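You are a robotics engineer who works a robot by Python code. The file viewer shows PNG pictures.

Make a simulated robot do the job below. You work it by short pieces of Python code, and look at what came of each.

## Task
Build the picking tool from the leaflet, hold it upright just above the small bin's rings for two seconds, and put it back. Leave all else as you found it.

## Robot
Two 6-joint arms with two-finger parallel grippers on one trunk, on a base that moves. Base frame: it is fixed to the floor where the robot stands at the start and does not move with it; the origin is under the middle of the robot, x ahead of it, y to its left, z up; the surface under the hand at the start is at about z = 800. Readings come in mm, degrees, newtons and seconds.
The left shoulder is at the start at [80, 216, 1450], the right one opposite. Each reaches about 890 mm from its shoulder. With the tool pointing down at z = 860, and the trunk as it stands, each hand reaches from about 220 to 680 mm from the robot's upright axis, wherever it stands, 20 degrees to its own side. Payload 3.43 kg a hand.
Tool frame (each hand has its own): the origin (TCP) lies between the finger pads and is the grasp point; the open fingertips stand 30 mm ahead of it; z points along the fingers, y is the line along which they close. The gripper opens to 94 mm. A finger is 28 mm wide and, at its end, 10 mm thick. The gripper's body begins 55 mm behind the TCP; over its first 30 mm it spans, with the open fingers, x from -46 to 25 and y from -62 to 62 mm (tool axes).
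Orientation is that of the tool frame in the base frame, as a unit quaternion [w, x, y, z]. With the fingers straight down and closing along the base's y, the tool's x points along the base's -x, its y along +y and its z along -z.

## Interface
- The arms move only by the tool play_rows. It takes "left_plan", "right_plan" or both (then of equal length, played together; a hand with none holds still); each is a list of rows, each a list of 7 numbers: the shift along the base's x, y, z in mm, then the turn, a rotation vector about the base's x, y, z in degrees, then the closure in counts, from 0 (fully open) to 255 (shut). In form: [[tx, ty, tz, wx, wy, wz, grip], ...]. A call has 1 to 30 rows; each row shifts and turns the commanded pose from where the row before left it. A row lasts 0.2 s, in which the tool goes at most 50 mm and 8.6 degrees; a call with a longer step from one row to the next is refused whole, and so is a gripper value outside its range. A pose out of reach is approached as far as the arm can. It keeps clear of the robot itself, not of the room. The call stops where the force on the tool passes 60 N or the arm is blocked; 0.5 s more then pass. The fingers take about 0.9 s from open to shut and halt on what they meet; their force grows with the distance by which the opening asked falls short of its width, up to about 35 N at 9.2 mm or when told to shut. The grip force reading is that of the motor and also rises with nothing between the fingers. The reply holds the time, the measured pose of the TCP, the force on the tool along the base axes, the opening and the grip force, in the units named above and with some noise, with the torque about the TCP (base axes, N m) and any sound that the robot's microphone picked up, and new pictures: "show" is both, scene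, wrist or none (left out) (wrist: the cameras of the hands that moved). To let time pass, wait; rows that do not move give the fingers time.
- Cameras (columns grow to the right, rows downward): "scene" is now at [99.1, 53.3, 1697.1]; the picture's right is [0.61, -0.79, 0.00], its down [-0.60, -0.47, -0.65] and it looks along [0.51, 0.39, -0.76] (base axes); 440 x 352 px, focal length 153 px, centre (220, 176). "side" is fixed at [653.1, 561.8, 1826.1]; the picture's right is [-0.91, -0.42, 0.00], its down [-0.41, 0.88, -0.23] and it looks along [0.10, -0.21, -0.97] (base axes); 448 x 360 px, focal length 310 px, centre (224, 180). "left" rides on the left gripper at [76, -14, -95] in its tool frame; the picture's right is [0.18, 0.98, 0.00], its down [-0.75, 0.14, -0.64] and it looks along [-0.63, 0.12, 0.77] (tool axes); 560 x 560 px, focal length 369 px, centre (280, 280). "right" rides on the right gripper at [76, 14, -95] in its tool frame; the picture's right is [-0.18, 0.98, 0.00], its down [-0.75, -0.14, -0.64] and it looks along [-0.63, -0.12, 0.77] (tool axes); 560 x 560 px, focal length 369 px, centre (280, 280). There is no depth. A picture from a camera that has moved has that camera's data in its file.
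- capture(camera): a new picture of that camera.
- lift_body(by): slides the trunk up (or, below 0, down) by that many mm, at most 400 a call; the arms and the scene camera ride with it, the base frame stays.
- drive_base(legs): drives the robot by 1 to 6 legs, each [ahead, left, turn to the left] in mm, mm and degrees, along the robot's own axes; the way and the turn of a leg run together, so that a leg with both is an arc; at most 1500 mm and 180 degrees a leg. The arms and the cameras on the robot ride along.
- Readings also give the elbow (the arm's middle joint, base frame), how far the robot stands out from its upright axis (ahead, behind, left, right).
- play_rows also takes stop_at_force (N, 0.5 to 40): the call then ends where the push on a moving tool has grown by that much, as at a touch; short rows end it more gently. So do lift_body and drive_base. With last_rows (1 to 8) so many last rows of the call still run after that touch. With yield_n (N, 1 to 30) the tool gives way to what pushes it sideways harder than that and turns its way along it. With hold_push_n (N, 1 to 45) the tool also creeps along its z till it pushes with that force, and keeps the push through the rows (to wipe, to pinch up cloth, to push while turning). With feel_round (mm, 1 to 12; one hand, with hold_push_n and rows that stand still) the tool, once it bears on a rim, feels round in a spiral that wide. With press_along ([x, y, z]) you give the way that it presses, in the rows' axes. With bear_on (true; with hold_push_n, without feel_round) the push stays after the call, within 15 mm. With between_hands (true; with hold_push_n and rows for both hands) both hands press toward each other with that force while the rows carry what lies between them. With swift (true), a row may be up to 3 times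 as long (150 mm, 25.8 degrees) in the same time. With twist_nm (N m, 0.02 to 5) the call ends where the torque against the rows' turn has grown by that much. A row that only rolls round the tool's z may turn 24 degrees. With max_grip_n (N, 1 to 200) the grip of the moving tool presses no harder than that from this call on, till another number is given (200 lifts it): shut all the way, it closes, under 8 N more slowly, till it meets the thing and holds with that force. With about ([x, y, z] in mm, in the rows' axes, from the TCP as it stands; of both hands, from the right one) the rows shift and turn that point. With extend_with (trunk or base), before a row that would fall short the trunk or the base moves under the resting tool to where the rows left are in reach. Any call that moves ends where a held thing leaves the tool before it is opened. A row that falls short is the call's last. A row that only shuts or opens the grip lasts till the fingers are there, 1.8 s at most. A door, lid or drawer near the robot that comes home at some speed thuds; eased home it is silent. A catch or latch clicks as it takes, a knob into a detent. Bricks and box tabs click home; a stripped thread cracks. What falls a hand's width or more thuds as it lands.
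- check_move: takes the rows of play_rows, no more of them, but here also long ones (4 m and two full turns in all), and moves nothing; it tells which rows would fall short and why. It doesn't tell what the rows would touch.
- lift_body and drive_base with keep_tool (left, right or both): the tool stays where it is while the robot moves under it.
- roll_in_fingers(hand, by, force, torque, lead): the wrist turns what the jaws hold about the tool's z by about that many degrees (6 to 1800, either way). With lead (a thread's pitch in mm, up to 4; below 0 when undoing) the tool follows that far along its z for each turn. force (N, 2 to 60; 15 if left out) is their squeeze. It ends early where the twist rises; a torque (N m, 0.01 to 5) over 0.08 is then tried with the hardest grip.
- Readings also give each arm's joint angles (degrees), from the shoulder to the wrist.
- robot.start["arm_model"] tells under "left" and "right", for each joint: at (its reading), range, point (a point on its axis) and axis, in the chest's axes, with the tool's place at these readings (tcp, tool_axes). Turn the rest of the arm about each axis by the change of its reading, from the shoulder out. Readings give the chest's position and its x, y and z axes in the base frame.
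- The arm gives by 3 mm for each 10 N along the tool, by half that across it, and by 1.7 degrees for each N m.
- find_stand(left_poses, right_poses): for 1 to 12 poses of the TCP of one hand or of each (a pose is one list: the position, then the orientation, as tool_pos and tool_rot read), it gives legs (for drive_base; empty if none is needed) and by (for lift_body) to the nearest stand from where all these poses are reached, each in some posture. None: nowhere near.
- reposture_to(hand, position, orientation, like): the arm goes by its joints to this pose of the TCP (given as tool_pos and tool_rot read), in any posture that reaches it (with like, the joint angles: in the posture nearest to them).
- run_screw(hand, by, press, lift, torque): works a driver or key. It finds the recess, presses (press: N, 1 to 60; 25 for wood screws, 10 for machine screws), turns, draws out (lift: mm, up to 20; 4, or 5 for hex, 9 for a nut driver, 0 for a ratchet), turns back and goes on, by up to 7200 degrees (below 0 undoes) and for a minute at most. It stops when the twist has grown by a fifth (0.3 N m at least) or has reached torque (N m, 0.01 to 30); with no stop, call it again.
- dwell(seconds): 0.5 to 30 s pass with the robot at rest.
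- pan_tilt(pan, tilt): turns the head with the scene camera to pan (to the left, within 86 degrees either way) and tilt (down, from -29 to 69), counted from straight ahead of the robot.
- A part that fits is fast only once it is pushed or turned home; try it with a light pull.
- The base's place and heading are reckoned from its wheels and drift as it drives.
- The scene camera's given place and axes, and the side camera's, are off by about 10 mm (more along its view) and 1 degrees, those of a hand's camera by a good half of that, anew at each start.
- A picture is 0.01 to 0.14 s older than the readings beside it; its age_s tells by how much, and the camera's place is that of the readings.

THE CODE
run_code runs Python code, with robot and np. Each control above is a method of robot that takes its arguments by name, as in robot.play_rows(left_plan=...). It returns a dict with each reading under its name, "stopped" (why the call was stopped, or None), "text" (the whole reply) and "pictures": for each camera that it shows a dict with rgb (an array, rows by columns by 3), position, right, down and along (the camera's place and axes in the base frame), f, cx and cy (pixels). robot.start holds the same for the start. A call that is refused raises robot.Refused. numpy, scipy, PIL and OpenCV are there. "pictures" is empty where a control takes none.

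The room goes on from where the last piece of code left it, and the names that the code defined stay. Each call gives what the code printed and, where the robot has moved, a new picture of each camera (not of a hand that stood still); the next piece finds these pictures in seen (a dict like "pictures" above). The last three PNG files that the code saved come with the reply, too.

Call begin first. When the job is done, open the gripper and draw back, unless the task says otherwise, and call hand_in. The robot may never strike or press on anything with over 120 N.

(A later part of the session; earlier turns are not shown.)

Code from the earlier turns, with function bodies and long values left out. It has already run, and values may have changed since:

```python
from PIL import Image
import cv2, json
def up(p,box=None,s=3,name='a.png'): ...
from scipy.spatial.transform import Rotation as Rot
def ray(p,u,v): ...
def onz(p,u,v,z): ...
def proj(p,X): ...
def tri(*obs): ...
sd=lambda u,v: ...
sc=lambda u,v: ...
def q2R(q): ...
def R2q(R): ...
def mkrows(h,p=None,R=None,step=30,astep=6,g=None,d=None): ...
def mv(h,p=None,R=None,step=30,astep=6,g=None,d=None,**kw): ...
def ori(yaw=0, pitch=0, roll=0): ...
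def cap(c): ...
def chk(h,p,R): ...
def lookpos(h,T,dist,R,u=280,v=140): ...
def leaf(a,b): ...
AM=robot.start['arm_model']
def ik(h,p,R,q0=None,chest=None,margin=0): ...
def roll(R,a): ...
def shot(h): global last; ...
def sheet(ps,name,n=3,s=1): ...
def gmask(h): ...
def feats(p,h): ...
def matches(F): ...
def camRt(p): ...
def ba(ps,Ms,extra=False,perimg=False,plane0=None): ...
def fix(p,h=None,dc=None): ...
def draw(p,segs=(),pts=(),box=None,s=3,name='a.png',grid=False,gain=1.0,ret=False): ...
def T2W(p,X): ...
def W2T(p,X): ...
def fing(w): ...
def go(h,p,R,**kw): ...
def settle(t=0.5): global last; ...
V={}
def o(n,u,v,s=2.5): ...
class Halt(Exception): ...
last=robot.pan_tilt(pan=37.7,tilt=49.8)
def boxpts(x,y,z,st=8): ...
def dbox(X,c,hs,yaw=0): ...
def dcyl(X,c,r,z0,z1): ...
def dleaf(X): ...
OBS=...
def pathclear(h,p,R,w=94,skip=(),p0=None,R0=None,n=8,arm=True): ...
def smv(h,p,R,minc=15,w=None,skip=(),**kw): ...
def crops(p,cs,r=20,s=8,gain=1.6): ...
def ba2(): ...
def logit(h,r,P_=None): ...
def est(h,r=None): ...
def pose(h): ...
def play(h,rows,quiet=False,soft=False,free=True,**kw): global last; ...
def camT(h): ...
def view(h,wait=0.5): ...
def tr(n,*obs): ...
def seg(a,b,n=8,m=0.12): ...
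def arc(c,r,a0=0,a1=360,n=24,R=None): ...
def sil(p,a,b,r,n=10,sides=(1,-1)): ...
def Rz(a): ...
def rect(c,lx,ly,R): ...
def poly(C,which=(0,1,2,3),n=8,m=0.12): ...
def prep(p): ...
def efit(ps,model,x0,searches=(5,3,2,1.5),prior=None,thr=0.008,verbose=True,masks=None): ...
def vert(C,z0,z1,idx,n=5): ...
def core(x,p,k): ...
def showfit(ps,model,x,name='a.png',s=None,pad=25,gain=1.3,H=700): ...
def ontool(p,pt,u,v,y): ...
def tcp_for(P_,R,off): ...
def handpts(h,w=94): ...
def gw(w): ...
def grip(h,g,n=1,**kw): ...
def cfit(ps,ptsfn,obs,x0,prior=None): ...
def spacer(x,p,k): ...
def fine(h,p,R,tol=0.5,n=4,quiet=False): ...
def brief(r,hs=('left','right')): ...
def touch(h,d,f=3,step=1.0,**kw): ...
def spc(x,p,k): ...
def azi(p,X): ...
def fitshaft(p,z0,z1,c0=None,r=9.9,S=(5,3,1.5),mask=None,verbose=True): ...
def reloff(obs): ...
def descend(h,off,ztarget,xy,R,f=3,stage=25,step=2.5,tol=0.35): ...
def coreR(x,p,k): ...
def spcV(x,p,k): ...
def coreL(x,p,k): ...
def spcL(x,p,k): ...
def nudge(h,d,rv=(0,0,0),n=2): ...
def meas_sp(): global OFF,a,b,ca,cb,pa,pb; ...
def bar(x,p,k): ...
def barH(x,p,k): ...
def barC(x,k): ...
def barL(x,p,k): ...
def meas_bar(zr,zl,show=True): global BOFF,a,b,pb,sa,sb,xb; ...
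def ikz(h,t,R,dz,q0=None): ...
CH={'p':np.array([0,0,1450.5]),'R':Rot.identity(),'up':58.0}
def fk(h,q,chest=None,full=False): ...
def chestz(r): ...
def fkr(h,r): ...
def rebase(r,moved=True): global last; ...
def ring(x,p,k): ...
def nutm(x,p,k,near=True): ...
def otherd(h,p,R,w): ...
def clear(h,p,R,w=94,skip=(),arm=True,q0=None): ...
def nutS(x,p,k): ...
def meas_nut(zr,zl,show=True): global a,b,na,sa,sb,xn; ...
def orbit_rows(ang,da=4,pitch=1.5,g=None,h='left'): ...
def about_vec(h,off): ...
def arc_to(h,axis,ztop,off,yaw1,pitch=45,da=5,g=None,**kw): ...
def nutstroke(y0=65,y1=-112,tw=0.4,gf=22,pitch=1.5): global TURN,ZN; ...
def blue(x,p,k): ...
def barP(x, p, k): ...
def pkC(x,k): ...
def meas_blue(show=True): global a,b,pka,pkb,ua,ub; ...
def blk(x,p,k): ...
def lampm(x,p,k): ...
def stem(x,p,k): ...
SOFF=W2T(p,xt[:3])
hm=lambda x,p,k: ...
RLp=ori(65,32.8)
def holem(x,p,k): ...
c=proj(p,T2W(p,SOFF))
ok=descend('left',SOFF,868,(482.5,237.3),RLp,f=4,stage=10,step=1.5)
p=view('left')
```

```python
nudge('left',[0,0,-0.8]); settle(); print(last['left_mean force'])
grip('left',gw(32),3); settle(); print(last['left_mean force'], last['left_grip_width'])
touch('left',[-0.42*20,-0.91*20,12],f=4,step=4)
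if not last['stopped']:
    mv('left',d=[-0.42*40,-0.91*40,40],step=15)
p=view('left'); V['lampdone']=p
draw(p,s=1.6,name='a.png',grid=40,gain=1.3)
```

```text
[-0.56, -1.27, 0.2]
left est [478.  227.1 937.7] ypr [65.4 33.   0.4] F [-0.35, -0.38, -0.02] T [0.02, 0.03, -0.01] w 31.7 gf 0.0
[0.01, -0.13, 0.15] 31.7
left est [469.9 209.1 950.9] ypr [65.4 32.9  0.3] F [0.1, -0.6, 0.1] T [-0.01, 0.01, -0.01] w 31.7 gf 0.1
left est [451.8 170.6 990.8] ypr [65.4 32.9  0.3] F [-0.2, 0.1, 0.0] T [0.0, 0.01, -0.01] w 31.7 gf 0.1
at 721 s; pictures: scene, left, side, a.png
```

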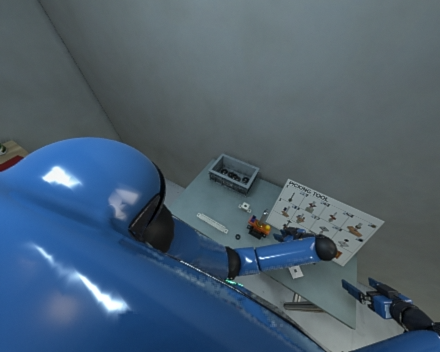

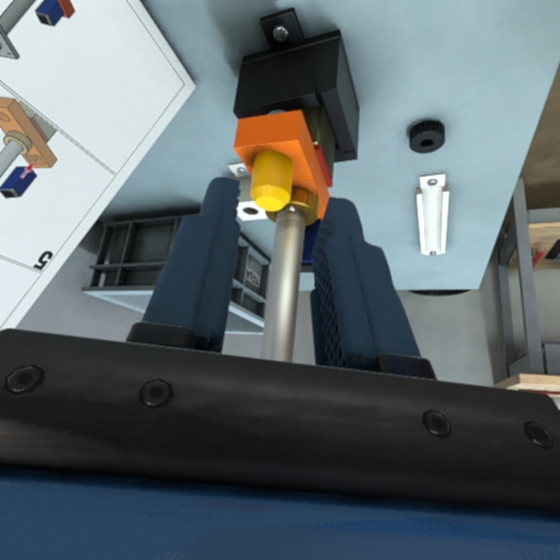

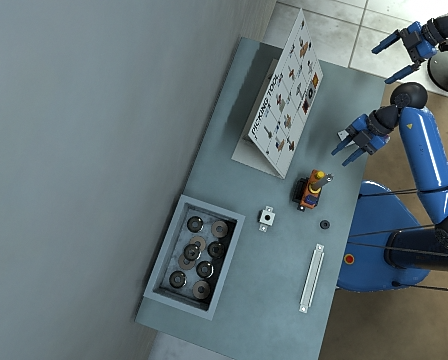

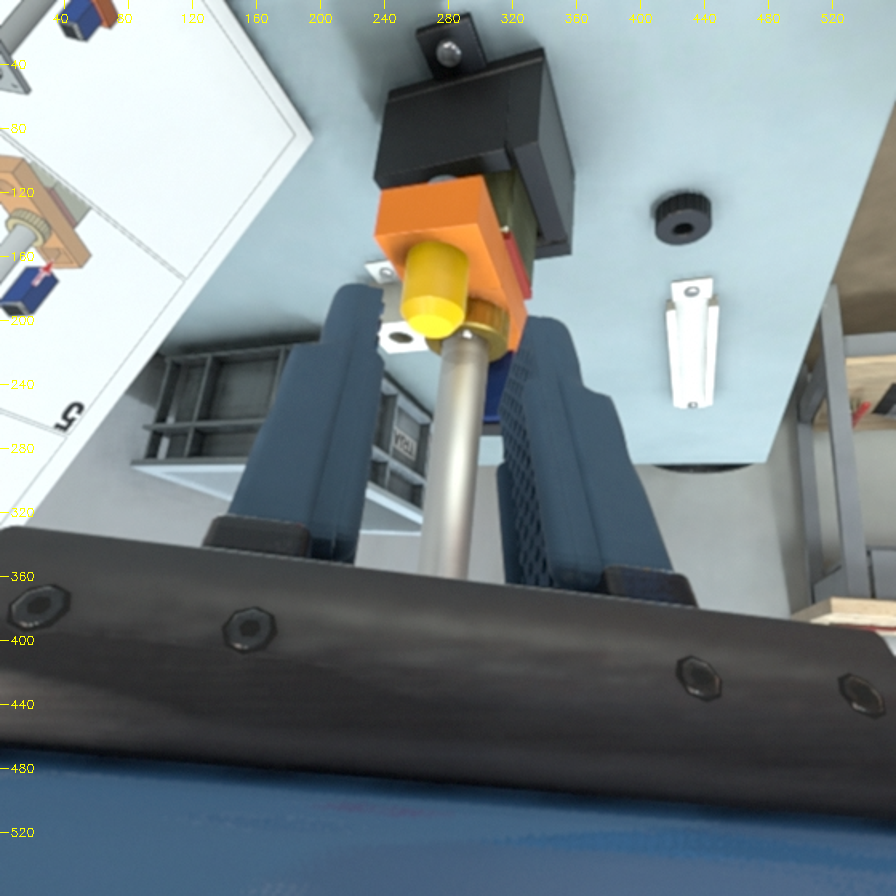

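```python
print(list(V.keys()))
ks=list(V.keys())
ims=[]
for k in ks:
    v=V[k]
    if isinstance(v,dict) and 'rgb' in v:
        im=np.array(Image.fromarray(v['rgb']).resize((224,224)))[::-1,::-1].copy(); cv2.putText(im,k,(5,20),0,0.6,(255,255,0),2); ims.append(im)
while len(ims)%8: ims.append(np.zeros_like(ims[0]))
Image.fromarray(np.vstack([np.hstack(ims[i:i+8]) for i in range(0,len(ims),8)])).save('a.png')
import glob; print(glob.glob('*.png'))
```

```text
['plate1', 'red1', 'hold1', 'top1', 'top2', 'hold2', 'L0', 'brass1', 'bin1', 'lamp1', 'blue1', 'or0', 'or1', 'prof', 'l45', 'red2', 'red3', 'red4', 'red5', 'sp_done', 'or2', 'or3', 'blk1', 'or4', 'bar_done', 'bar_done2', 'nut2', 'nut_done', 'blue2', 'lamp2', 'lampdone']
['a.png', 'c.png', 'b.png']
at 721 s; pictures: a.png
```

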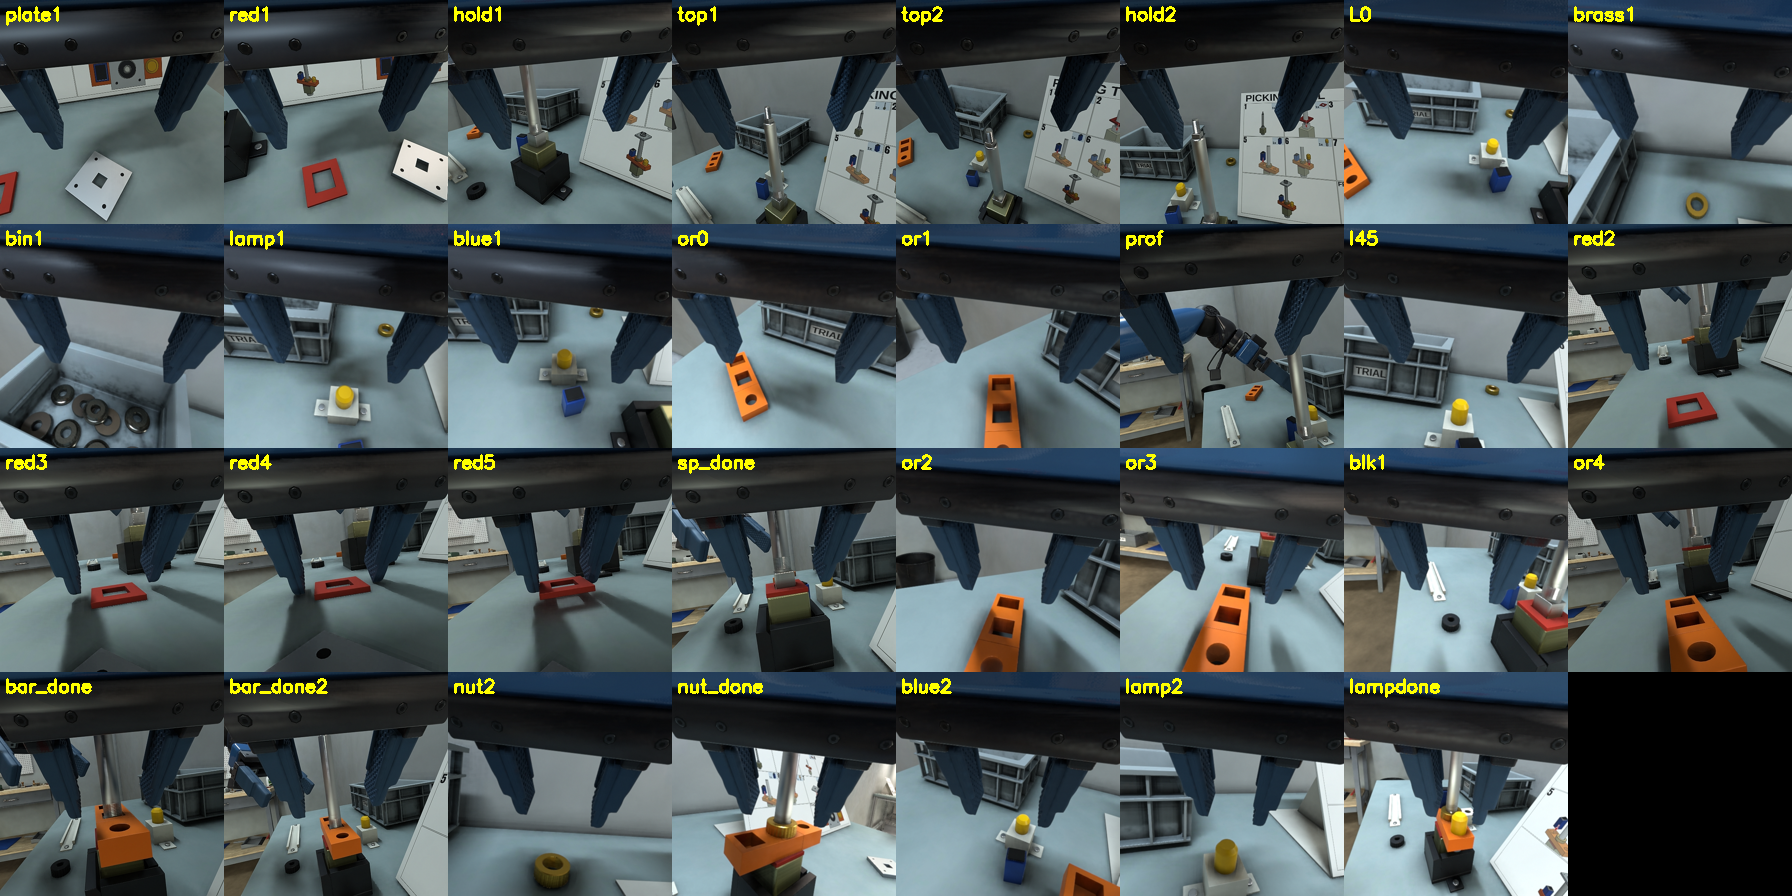

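```python
def crop(p,b,s): return np.array(Image.fromarray(p['rgb'][::-1,::-1].copy()).crop(b).resize((int((b[2]-b[0])*s),int((b[3]-b[1])*s)),Image.BICUBIC))
Image.fromarray(crop(V['plate1'],(120,120,440,560),2.2)).save('a.png')
Image.fromarray(np.hstack([crop(V['top1'],(205,240,285,340),7),crop(V['top2'],(190,305,270,405),7),crop(V['hold2'],(150,280,230,380),7)])).save('b.png')
for k in ['top1','top2','hold2']: print(V[k]['position'])
```

```text
[ 348.11   93.07 1114.52]
[ 369.39  177.21 1196.32]
[ 316.27  172.84 1126.91]
at 721 s; pictures: a.png, b.png
```

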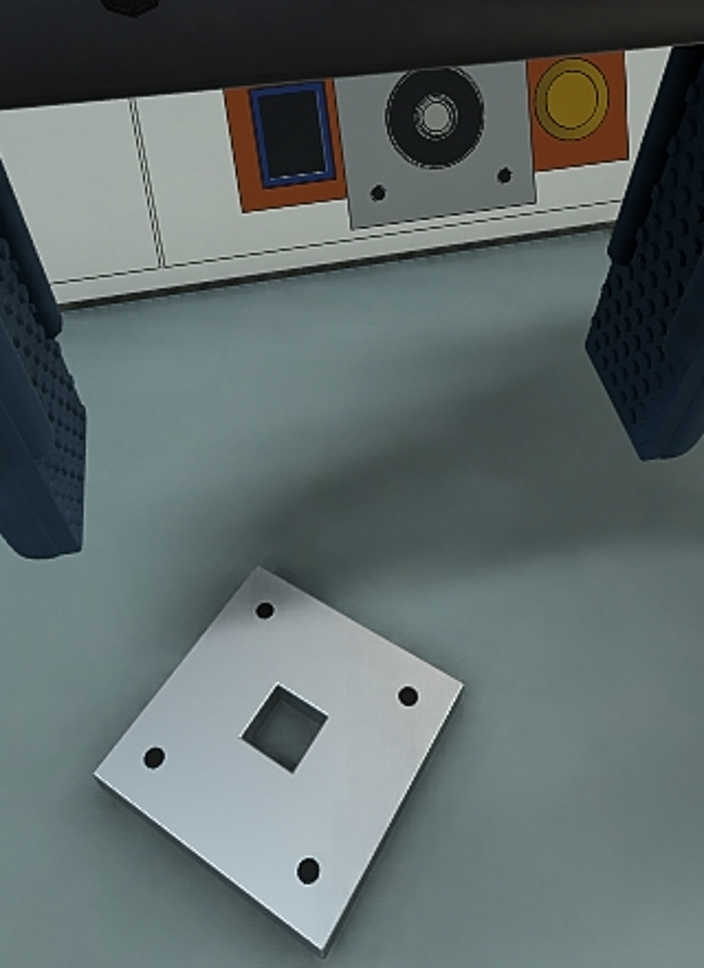

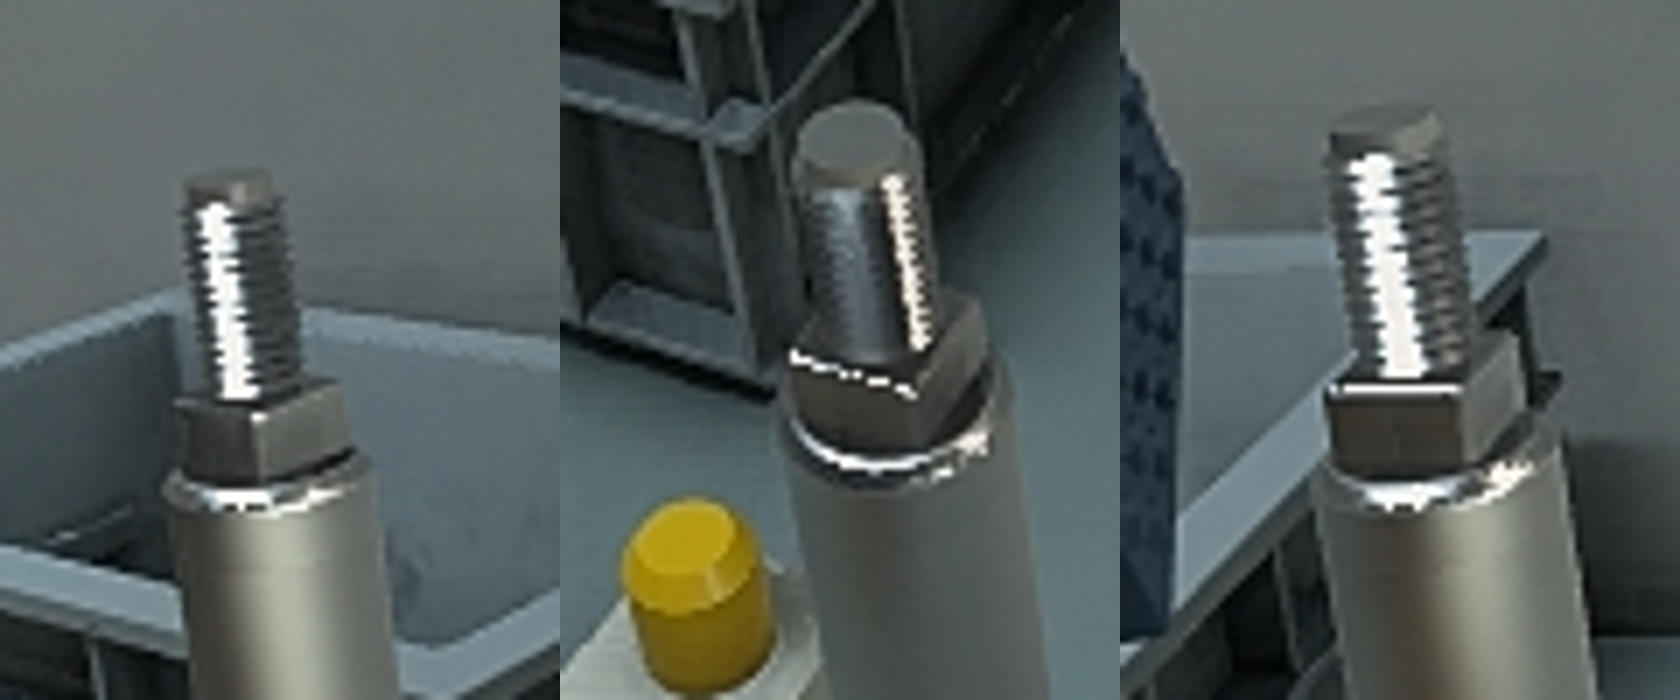

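```python
print(np.array(AM['right']['range']), CH)
for h in ['right','left']:
  for yaw in [1.5,91.5,-88.5]:
    for pit in [0,10,20,30]:
        o=[]
        for z in [1070,1110]:
            q0=[34,0,0,100,30,-100,-60] if h=='right' else [-20,10,0,100,-20,-100,20]
            q,e=ik(h,np.array([481-30*np.sin(np.radians(pit))*np.cos(np.radians(yaw)),278-30*np.sin(np.radians(pit))*np.sin(np.radians(yaw)),z]),ori(yaw,pit),q0)
            o.append((np.round(q,0).tolist(),round(e,1)))
        print(h,yaw,pit,o)
for yaw in [48,-42]:
    for pit in [0,10,20,30]:
        q,e=ik('right',np.array([421,29,830]),ori(yaw,pit)); print('pick',yaw,pit,np.round(q,0),round(e,1))
```

```text
[[-107.  107.]
 [ -66.  124.]
 [   0.    0.]
 [   2.  147.]
 [-164.  164.]
 [-115.  115.]
 [-172.  172.]] {'p': array([   0.6 ,  193.25, 1450.5 ]), 'R': Rotation.from_matrix(array([[ 1.,  0.,  0.],
                            [-0.,  1., -0.],
                            [-0.,  0.,  1.]])), 'up': 58.0}
right 1.5 0 [([-37.0, 27.0, 0.0, 92.0, 0.0, -115.0, 35.0], 15.9), ([-37.0, 27.0, 0.0, 98.0, 0.0, -115.0, 35.0], 36.1)]
right 1.5 10 [([-40.0, 24.0, 0.0, 98.0, -7.0, -114.0, 35.0], 0.0), ([-40.0, 24.0, 0.0, 103.0, -7.0, -115.0, 34.0], 16.8)]
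right 1.5 20 [([-43.0, 19.0, 0.0, 104.0, -14.0, -107.0, 35.0], 0.0), ([-43.0, 22.0, 0.0, 108.0, -14.0, -114.0, 34.0], 0.0)]
right 1.5 30 [([-46.0, 14.0, 0.0, 109.0, -21.0, -100.0, 37.0], 0.0), ([-46.0, 17.0, 0.0, 112.0, -22.0, -106.0, 35.0], 0.0)]
right 91.5 0 [([-37.0, 27.0, 0.0, 92.0, 0.0, -115.0, -55.0], 15.8), ([-37.0, 27.0, 0.0, 98.0, 0.0, -115.0, -55.0], 36.1)]
right 91.5 10 [([-33.0, 25.0, 0.0, 96.0, 10.0, -115.0, -54.0], 2.3), ([-33.0, 25.0, 0.0, 102.0, 10.0, -115.0, -53.0], 21.9)]
right 91.5 20 [([-29.0, 22.0, 0.0, 100.0, 19.0, -111.0, -54.0], 0.0), ([-29.0, 24.0, 0.0, 104.0, 20.0, -115.0, -52.0], 5.9)]
right 91.5 30 [([-25.0, 19.0, 0.0, 102.0, 29.0, -106.0, -56.0], 0.0), ([-25.0, 22.0, 0.0, 105.0, 30.0, -111.0, -52.0], 0.0)]
right -88.5 0 [([-37.0, 27.0, 0.0, 92.0, 0.0, -115.0, 125.0], 15.9), ([-37.0, 27.0, 0.0, 98.0, 0.0, -115.0, 125.0], 36.2)]
right -88.5 10 [([-41.0, 29.0, 0.0, 86.0, -10.0, -115.0, 125.0], 27.4), ([-41.0, 29.0, 0.0, 93.0, -11.0, -115.0, 123.0], 48.0)]
right -88.5 20 [([-44.0, 33.0, 0.0, 77.0, -19.0, -115.0, 124.0], 36.2), ([-45.0, 32.0, 0.0, 84.0, -22.0, -115.0, 121.0], 57.1)]
right -88.5 30 [([-47.0, 41.0, 0.0, 60.0, -27.0, -115.0, 125.0], 41.1), ([-48.0, 37.0, 0.0, 72.0, -32.0, -115.0, 120.0], 63.0)]
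left 1.5 0 [([-18.0, 12.0, 0.0, 113.0, 0.0, -115.0, 20.0], 34.9), ([-18.0, 11.0, 0.0, 119.0, 0.0, -115.0, 20.0], 54.1)]
left 1.5 10 [([-20.0, 10.0, 0.0, 118.0, -4.0, -115.0, 19.0], 11.1), ([-20.0, 10.0, 0.0, 123.0, -5.0, -115.0, 19.0], 30.1)]
left 1.5 20 [([-22.0, 6.0, 0.0, 122.0, -9.0, -110.0, 20.0], 0.0), ([-22.0, 9.0, 0.0, 127.0, -9.0, -115.0, 19.0], 5.7)]
left 1.5 30 [([-25.0, -0.0, 0.0, 127.0, -13.0, -99.0, 22.0], 0.0), ([-25.0, 4.0, 0.0, 131.0, -14.0, -107.0, 20.0], 0.0)]
left 91.5 0 [([-18.0, 12.0, 0.0, 113.0, 0.0, -115.0, 110.0], 34.9), ([-18.0, 12.0, 0.0, 119.0, 0.0, -115.0, 110.0], 54.1)]
left 91.5 10 [([-23.0, 13.0, 0.0, 111.0, -12.0, -115.0, 108.0], 42.5), ([-24.0, 12.0, 0.0, 117.0, -13.0, -115.0, 107.0], 61.5)]
left 91.5 20 [([-29.0, 14.0, 0.0, 107.0, -24.0, -115.0, 106.0], 48.5), ([-29.0, 14.0, 0.0, 113.0, -27.0, -115.0, 104.0], 66.7)]
left 91.5 30 [([-33.0, 16.0, 0.0, 101.0, -35.0, -115.0, 105.0], 53.0), ([-34.0, 15.0, 0.0, 107.0, -39.0, -115.0, 100.0], 69.6)]
left -88.5 0 [([-18.0, 12.0, 0.0, 113.0, 0.0, -115.0, -70.0], 34.8), ([-18.0, 12.0, 0.0, 119.0, 0.0, -115.0, -70.0], 54.1)]
left -88.5 10 [([-12.0, 11.0, 0.0, 114.0, 12.0, -115.0, -69.0], 25.9), ([-12.0, 11.0, 0.0, 120.0, 13.0, -115.0, -68.0], 44.7)]
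left -88.5 20 [([-7.0, 11.0, 0.0, 114.0, 23.0, -115.0, -69.0], 15.9), ([-6.0, 11.0, 0.0, 119.0, 25.0, -115.0, -67.0], 33.8)]
left -88.5 30 [([-2.0, 11.0, 0.0, 112.0, 34.0, -115.0, -69.0], 5.4), ([-1.0, 11.0, 0.0, 117.0, 37.0, -115.0, -66.0], 21.8)]
pick 48 0 [ -9.  -1.   0.  88.  -0. -87. -39.] 0.0
pick 48 10 [ -5.  -5.   0.  92.   7. -80. -44.] 0.0
pick 48 20 [ -0.  -9.   0.  94.  16. -72. -51.] 0.0
pick 48 30 [  5. -11.   0.  94.  26. -65. -61.] 0.0
pick -42 0 [ -9.  -1.   0.  88.  -0. -87.  51.] 0.0
pick -42 10 [-14.  -4.   0.  91.  -8. -81.  56.] 0.0
pick -42 20 [-19.  -7.   0.  92. -18. -76.  64.] 0.0
pick -42 30 [-25.  -9.   0.  91. -29. -72.  73.] 0.0
at 721 s; pictures: none, as the robot has not moved
```

```python
for dx,dy in [(0,0),(-60,0),(-100,0),(-140,0),(-100,60),(-140,60),(-170,100),(-60,-60),(-100,-60)]:
  for dz in [0,50]:
    ch=CH['p']+[dx,dy,dz]; o=[]
    for P_,R_ in [((481,278,1078),ori(20,0)),((481,278,1105),ori(20,0)),((390,345,831),ori(40,0)),((421,29,831),ori(48,10))]:
        q,e=ik('right',np.array(P_,float),R_,[-20,20,0,90,0,-100,0],chest=ch); o.append((int(q[3]),int(q[5]),round(e,1)))
    print(dx,dy,dz,o)
```

```text
0 0 0 [(93, -114, 20.0), (97, -114, 33.7), (56, -79, 0.0), (92, -79, 0.0)]
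0 0 50 [(86, -113, 0.0), (90, -114, 7.9), (36, -65, 0.0), (81, -70, 0.0)]
-60 0 0 [(78, -114, 0.0), (81, -114, 14.2), (38, -72, 0.0), (81, -78, 0.0)]
-60 0 50 [(72, -107, 0.0), (75, -111, 0.0), (12, -52, 11.1), (69, -69, 0.0)]
-100 0 0 [(67, -109, 0.0), (69, -113, 0.0), (12, -58, 4.0), (73, -77, 0.0)]
-100 0 50 [(61, -102, 0.0), (64, -106, 0.0), (12, -49, 27.8), (59, -66, 0.0)]
-140 0 0 [(53, -103, 0.0), (56, -107, 0.0), (12, -55, 22.0), (62, -74, 0.0)]
-140 0 50 [(45, -94, 0.0), (49, -99, 0.0), (12, -46, 45.9), (46, -62, 0.0)]
-100 60 0 [(76, -114, 0.0), (79, -114, 11.4), (43, -74, 0.0), (72, -78, 0.0)]
-100 60 50 [(71, -106, 0.0), (74, -110, 0.0), (12, -52, 6.1), (59, -67, 0.0)]
-140 60 0 [(64, -108, 0.0), (66, -112, 0.0), (12, -59, 0.8), (62, -75, 0.0)]
-140 60 50 [(57, -100, 0.0), (61, -105, 0.0), (12, -49, 24.6), (45, -63, 0.0)]
-170 100 0 [(59, -106, 0.0), (61, -110, 0.0), (12, -58, 3.4), (50, -71, 0.0)]
-170 100 50 [(52, -98, 0.0), (56, -102, 0.0), (12, -49, 27.2), (25, -54, 0.0)]
-60 -60 0 [(66, -109, 0.0), (69, -113, 0.0), (12, -57, 12.7), (79, -77, 0.0)]
-60 -60 50 [(60, -102, 0.0), (64, -106, 0.0), (12, -48, 36.5), (67, -67, 0.0)]
-100 -60 0 [(53, -103, 0.0), (56, -107, 0.0), (12, -54, 28.8), (71, -75, 0.0)]
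-100 -60 50 [(46, -95, 0.0), (50, -99, 0.0), (12, -45, 52.7), (57, -64, 0.0)]
at 721 s; pictures: none, as the robot has not moved
```

```python
OBS['lamphead']=lambda X: np.maximum(np.hypot(X[...,0]-482,X[...,1]-237.3)-11, X[...,2]-928)
r=robot.drive_base(legs=[[-80,0,0]]); print(r['stopped']); rebase(r,True)
```

```text
None
[ -78.75  193.8  1449.5 ] [ 0.    0.   -0.13] [-77.5, 195.2, -0.1] [-80.0, 192.4, 1449.2]
left est [372.7 171.1 990.5] ypr [65.4 32.9  0.3] F [-0.2, -0.34, 0.19] T [0.0, 0.01, 0.0] w 31.7 gf 0.0
right est [ 358.2 -129.4 1021.2] ypr [40.3 35.3 -0.2] F [0.11, -0.26, -0.02] T [0.01, -0.02, -0.02] w 93.5 gf 0.0
at 723 s; pictures: scene, right, left, side
```

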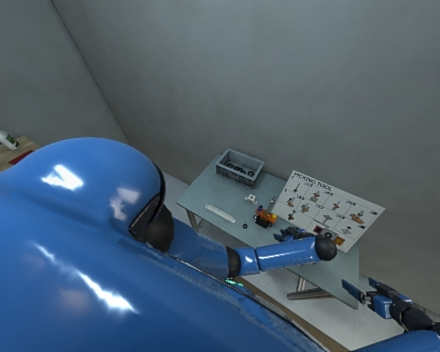

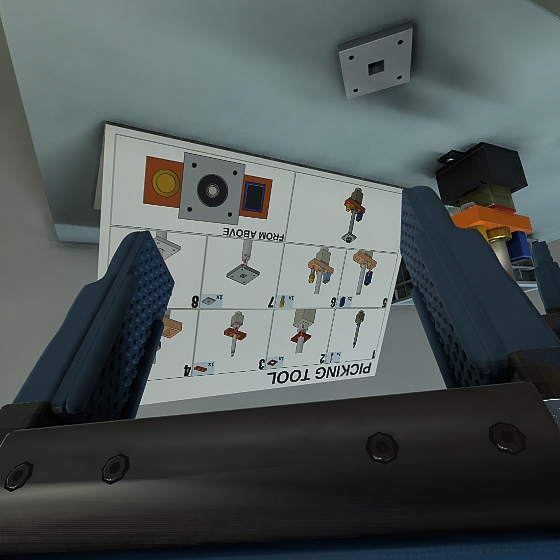

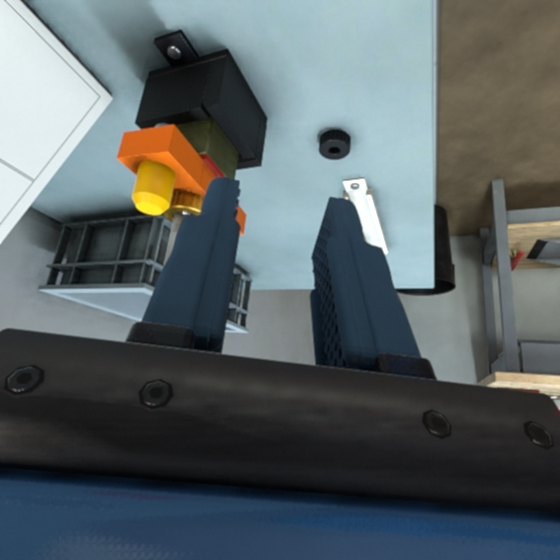

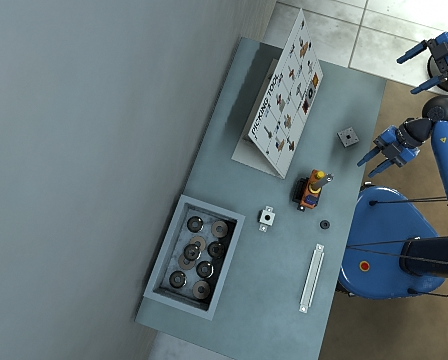

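```python
grip('left',0,1,max_grip_n=200)
R_=ori(10,40); P_=lookpos('left',(481,278,1050),190,R_,285,150); print(P_, clear('left',P_,R_)[:3])
smv('left',(370,220,1070),ori(35,38))
smv('left',P_,R_)
p=view('left'); V['top3']=p
c=proj(p,(481,278,1050)); draw(p,[arc((481,278.3,1042),9.75)[:,:3],arc((481,278.3,1069),5)[:,:3]],box=(c[0]-50,c[1]-60,c[0]+50,c[1]+60),s=8,name='a.png',grid=10,gain=1.2)
```

```text
left est [372.6 171.5 990.3] ypr [65.4 32.9  0.3] F [-0.06, -0.13, 0.07] T [-0.01, 0.01, -0.01] w 93.7 gf 0.1
[ 437.02  269.22 1120.63] [(50.6, 'fing', 'shaft'), (117.2, 'body', 'shaft'), (158.4, 'fing', 'blue')]
left est [ 372.   219.5 1071.1] ypr [34.9 38.1 -0.1] F [-0.1, -0.4, -0.2] T [-0.03, -0.02, -0.01] w 93.7 gf 0.1
left est [ 437.6  268.3 1121.5] ypr [10.1 40.  -0.3] F [-0.6, 0.4, 0.4] T [-0.04, -0.03, 0.01] w 93.7 gf 0.1
at 728 s; pictures: scene, left, side, a.png
```

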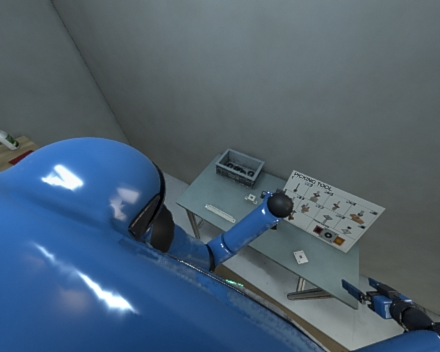

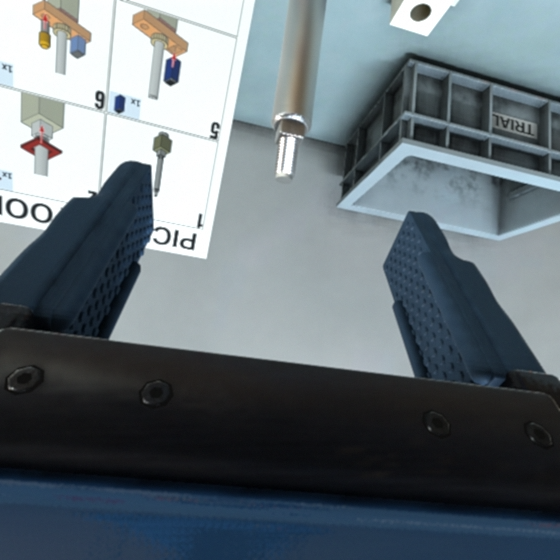

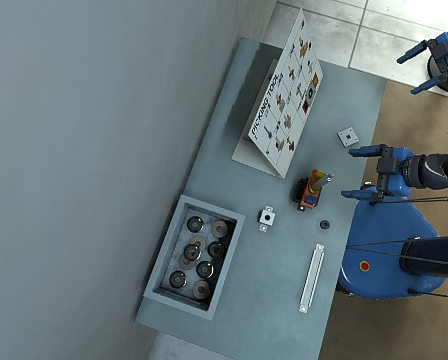

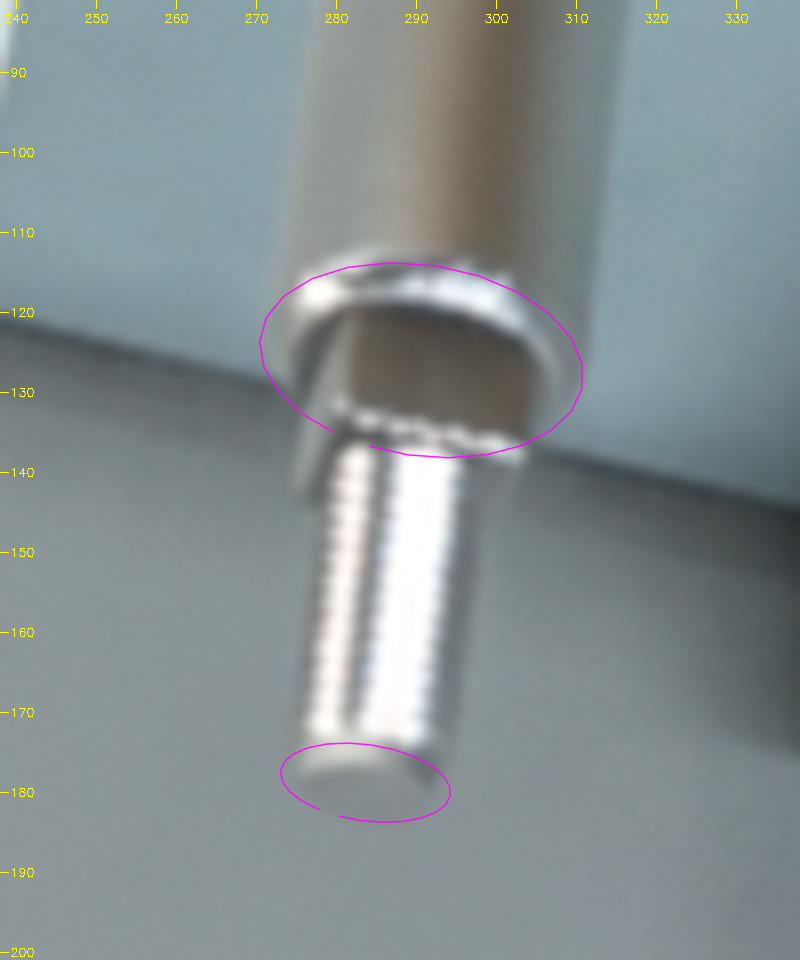

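```python
R_=ori(-50,30); P_=lookpos('left',(481,278,1050),180,R_,285,150); print(P_, clear('left',P_,R_)[:3])
smv('left',P_,R_)
p=view('left'); V['top4']=p
def sq(x): return rect((x[0],x[1],x[2]),x[3],x[3],x[4])
x0=[481,278.3,1050,12,1.5]
ims=[]
for p in [V['top3'],V['top4']]:
    C=sq(x0);c=proj(p,(481,278,1050))
    ims.append(draw(p,[np.vstack([C,C[:1]]),np.vstack([C,C[:1]])-[0,0,8]],box=(c[0]-35,c[1]-45,c[0]+35,c[1]+50),s=10,grid=10,gain=1.2,ret=True))
Image.fromarray(np.hstack([i[:940,:690] for i in ims])).save('a.png')
draw(p,box=(c[0]-35,c[1]-45,c[0]+35,c[1]+50),s=10,grid=10,gain=1.2,name='b.png')
```

```text
[ 465.25  296.43 1120.94] [(44.3, 'fing', 'shaft'), (106.7, 'body', 'shaft'), (153.1, 'cam', 'shaft')]
left est [ 466.8  296.9 1120.7] ypr [-50.   30.   -0.1] F [0.1, -0.2, 0.9] T [0.0, -0.01, -0.01] w 93.7 gf 0.2
at 731 s; pictures: scene, left, side, a.png, b.png
```

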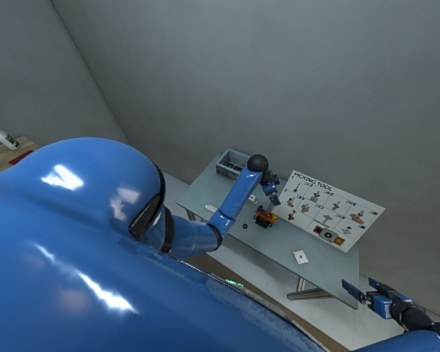

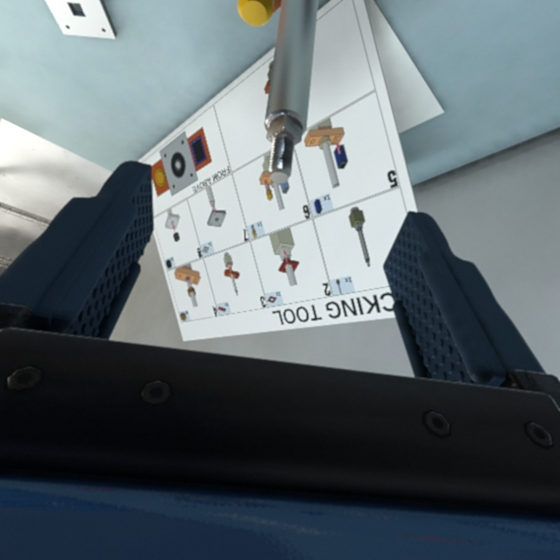

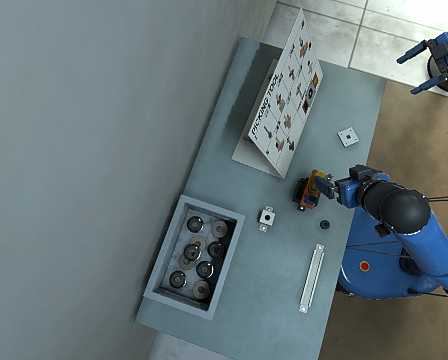

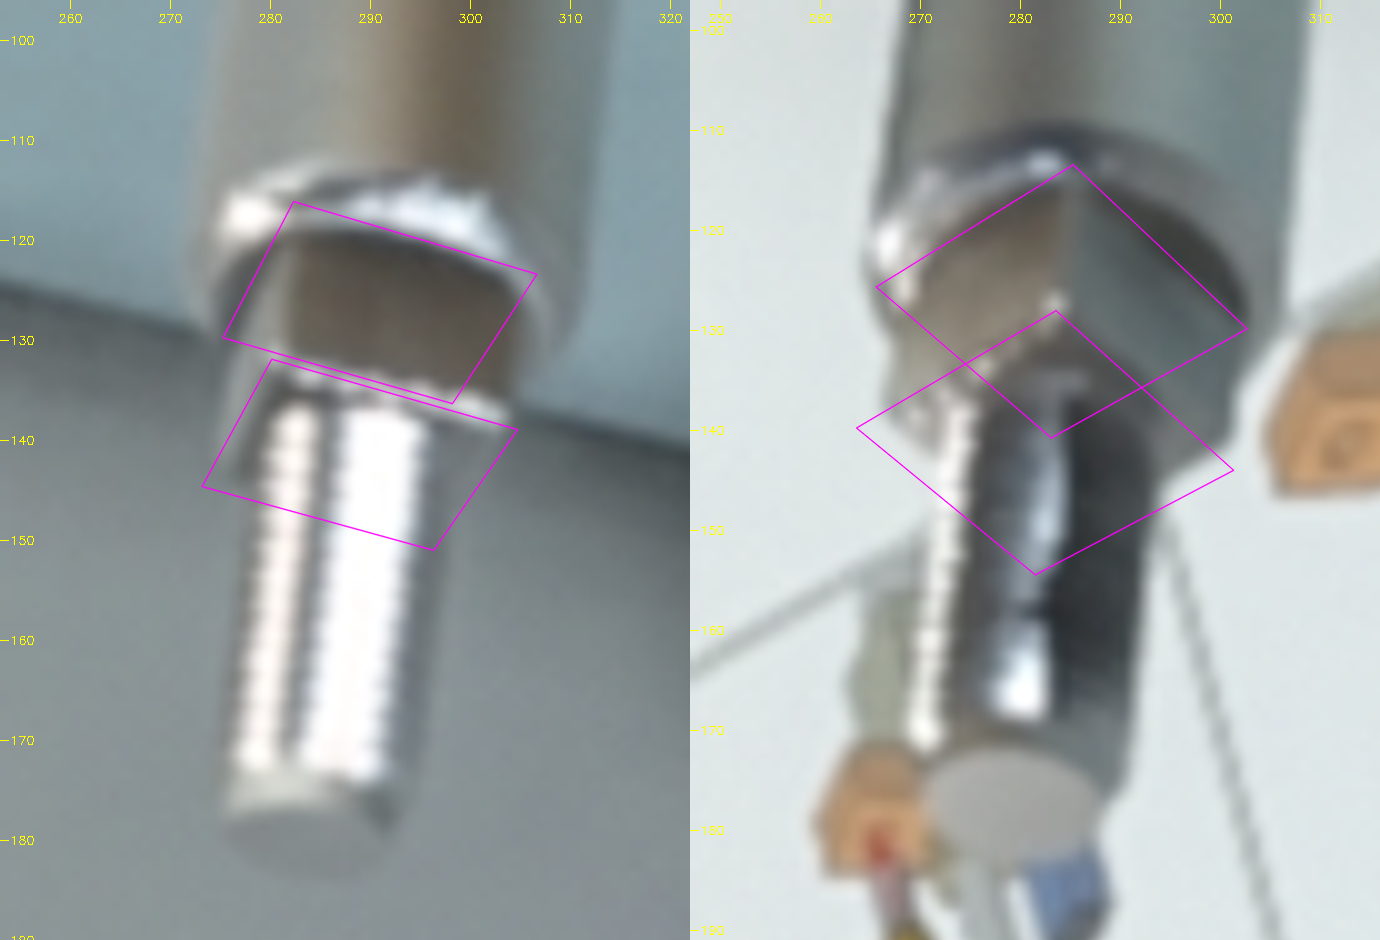

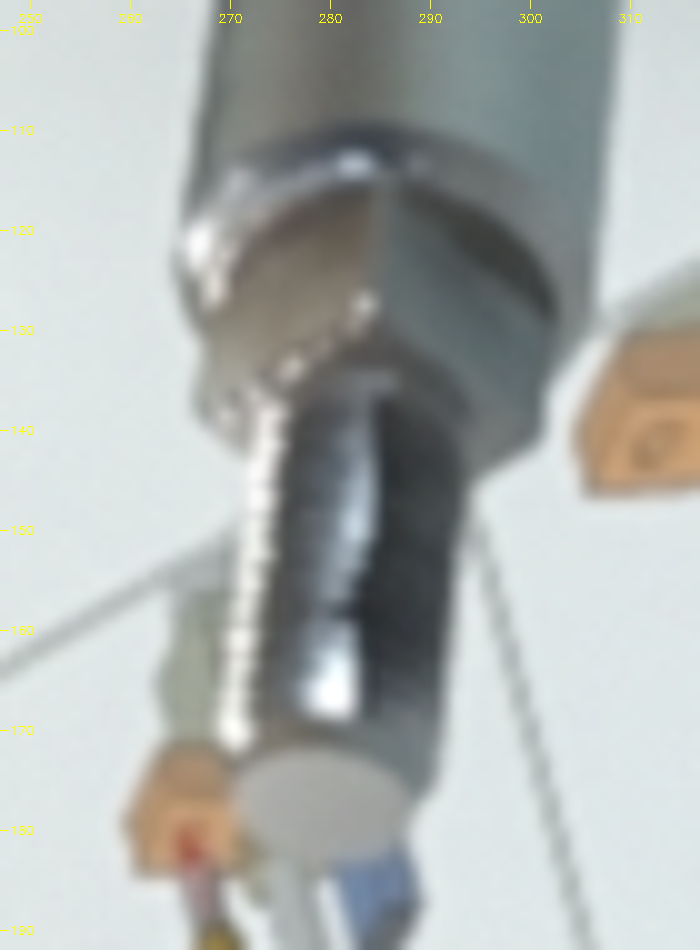

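```python
R_=ori(-55,50); P_=lookpos('left',(481,278,1050),310,R_,285,150); print(P_, clear('left',P_,R_)[:3])
smv('left',P_,R_); POBS=(P_,R_)
PP=25
RP=ori(48,PP)
P_=np.array([421.4,29.1,803])-RP.apply([6,0,22])+[0,0,60]; print(P_,clear('right',P_,RP)[:3])
smv('right',P_+[0,0,60],RP); smv('right',P_,RP); fine('right',P_,RP)
p=view('right'); V['plate2']=p
C=rect((421.4,29.1,807.5),56,56,48)
draw(p,[np.vstack([C,C[:1]])],s=1.6,name='a.png',grid=40,gain=1.3)
```

```text
[ 375.56  410.31 1152.59] [(150.6, 'fing', 'shaft'), (194.6, 'fing', 'lamphead'), (217.5, 'fing', 'blue')]
left est [ 375.   410.7 1153.8] ypr [-55.5  49.9   0.4] F [-0.6, -0.1, -0.1] T [-0.01, -0.01, 0.02] w 93.7 gf 0.2
[418.82  26.23 885.47] [(54.4, 'fing', 'table'), (112.7, 'fing', 'leaf'), (123.3, 'cam', 'table')]
right est [418.2  24.8 944.3] ypr [48.  25.   0.1] F [-0.1, -0.5, 0.5] T [-0.01, -0.01, 0.01] w 93.5 gf 0.0
right est [421.1  25.9 883.8] ypr [47.9 25.   0.3] F [0.4, -0.5, 0.9] T [-0.01, -0.03, 0.0] w 93.5 gf 0.1
right est [418.6  26.  885.3] ypr [48.  25.1  0.1] F [-0.1, 0.4, 0.2] T [-0.05, 0.01, -0.01] w 93.5 gf 0.0
at 738 s; pictures: scene, right, left, side, a.png
```

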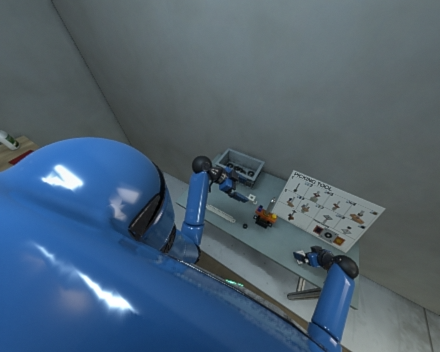

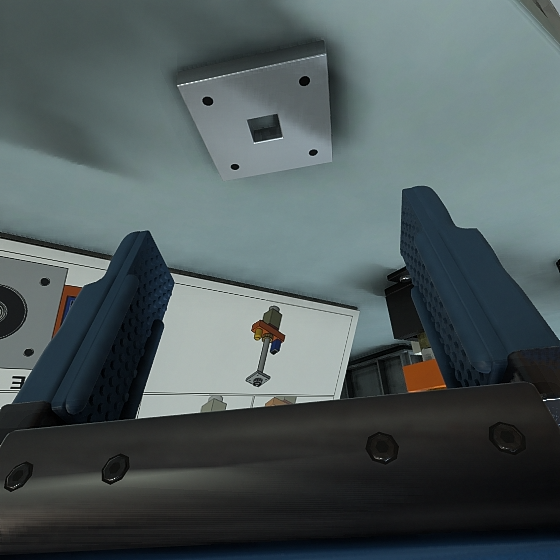

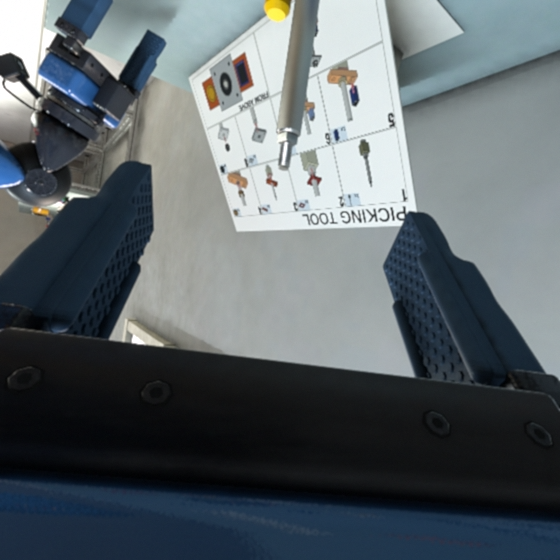

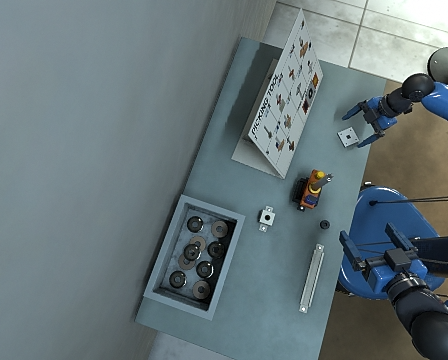

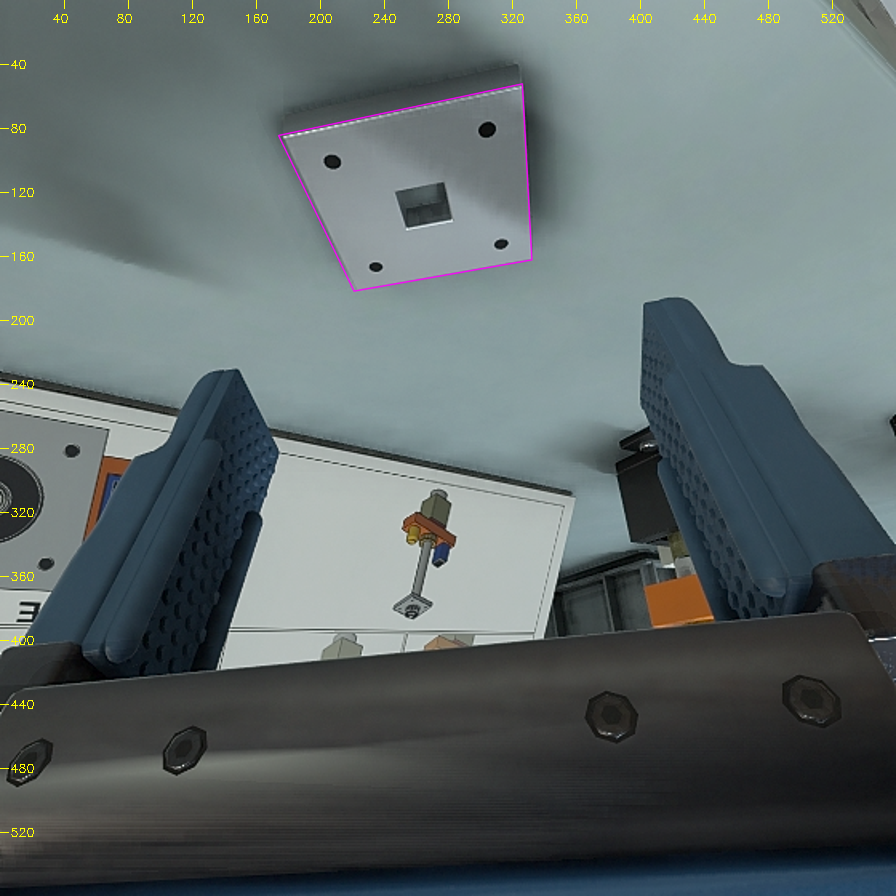

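```python
def platem(x,p,k):
    # x: cx,cy,ztop,yaw,side,hole,rx,ry
    R_=Rot.from_euler('xy',x[6:8],degrees=True)*Rz(x[3])
    return np.vstack([poly(rect(x[:3],x[4],x[4],R_),n=12,m=.08),poly(rect(x[:3],x[5],x[5],R_),n=5,m=.15)])
x=efit([V['plate2']],platem,[421.4,29.1,807.5,48,56,12.3,0,0],searches=(3,2,1.5),prior=[5,5,.01,3,2,2,.01,.01])
RP=ori(x[3],0); P_=np.r_[x[:2],860]
smv('right',P_,RP); fine('right',P_,RP)
p=view('right'); V['plate3']=p
x=efit([p],platem,x,searches=(4,3,2,1.5),prior=[5,5,.01,3,2,2,.01,.01]); showfit([p],platem,x,gain=1.3); PL=x
```

```text
fit [420.99  29.39 807.5   48.09  55.22  12.86   0.    -0.  ] med 0.11 n 76
right est [422.4  30.3 860.9] ypr [48.  -0.4 -0.1] F [-0.5, 0.3, -1.4] T [-0.01, 0.02, 0.01] w 93.5 gf 0.1
right est [420.8  29.4 859.7] ypr [48.5 -0.   0. ] F [-0.7, 0.7, -0.4] T [0.0, -0.02, 0.01] w 93.5 gf 0.0
fit [421.63  28.73 807.5   48.07  55.4   12.9   -0.     0.  ] med 0.12 n 76
at 743 s; pictures: scene, right, side, a.png
```

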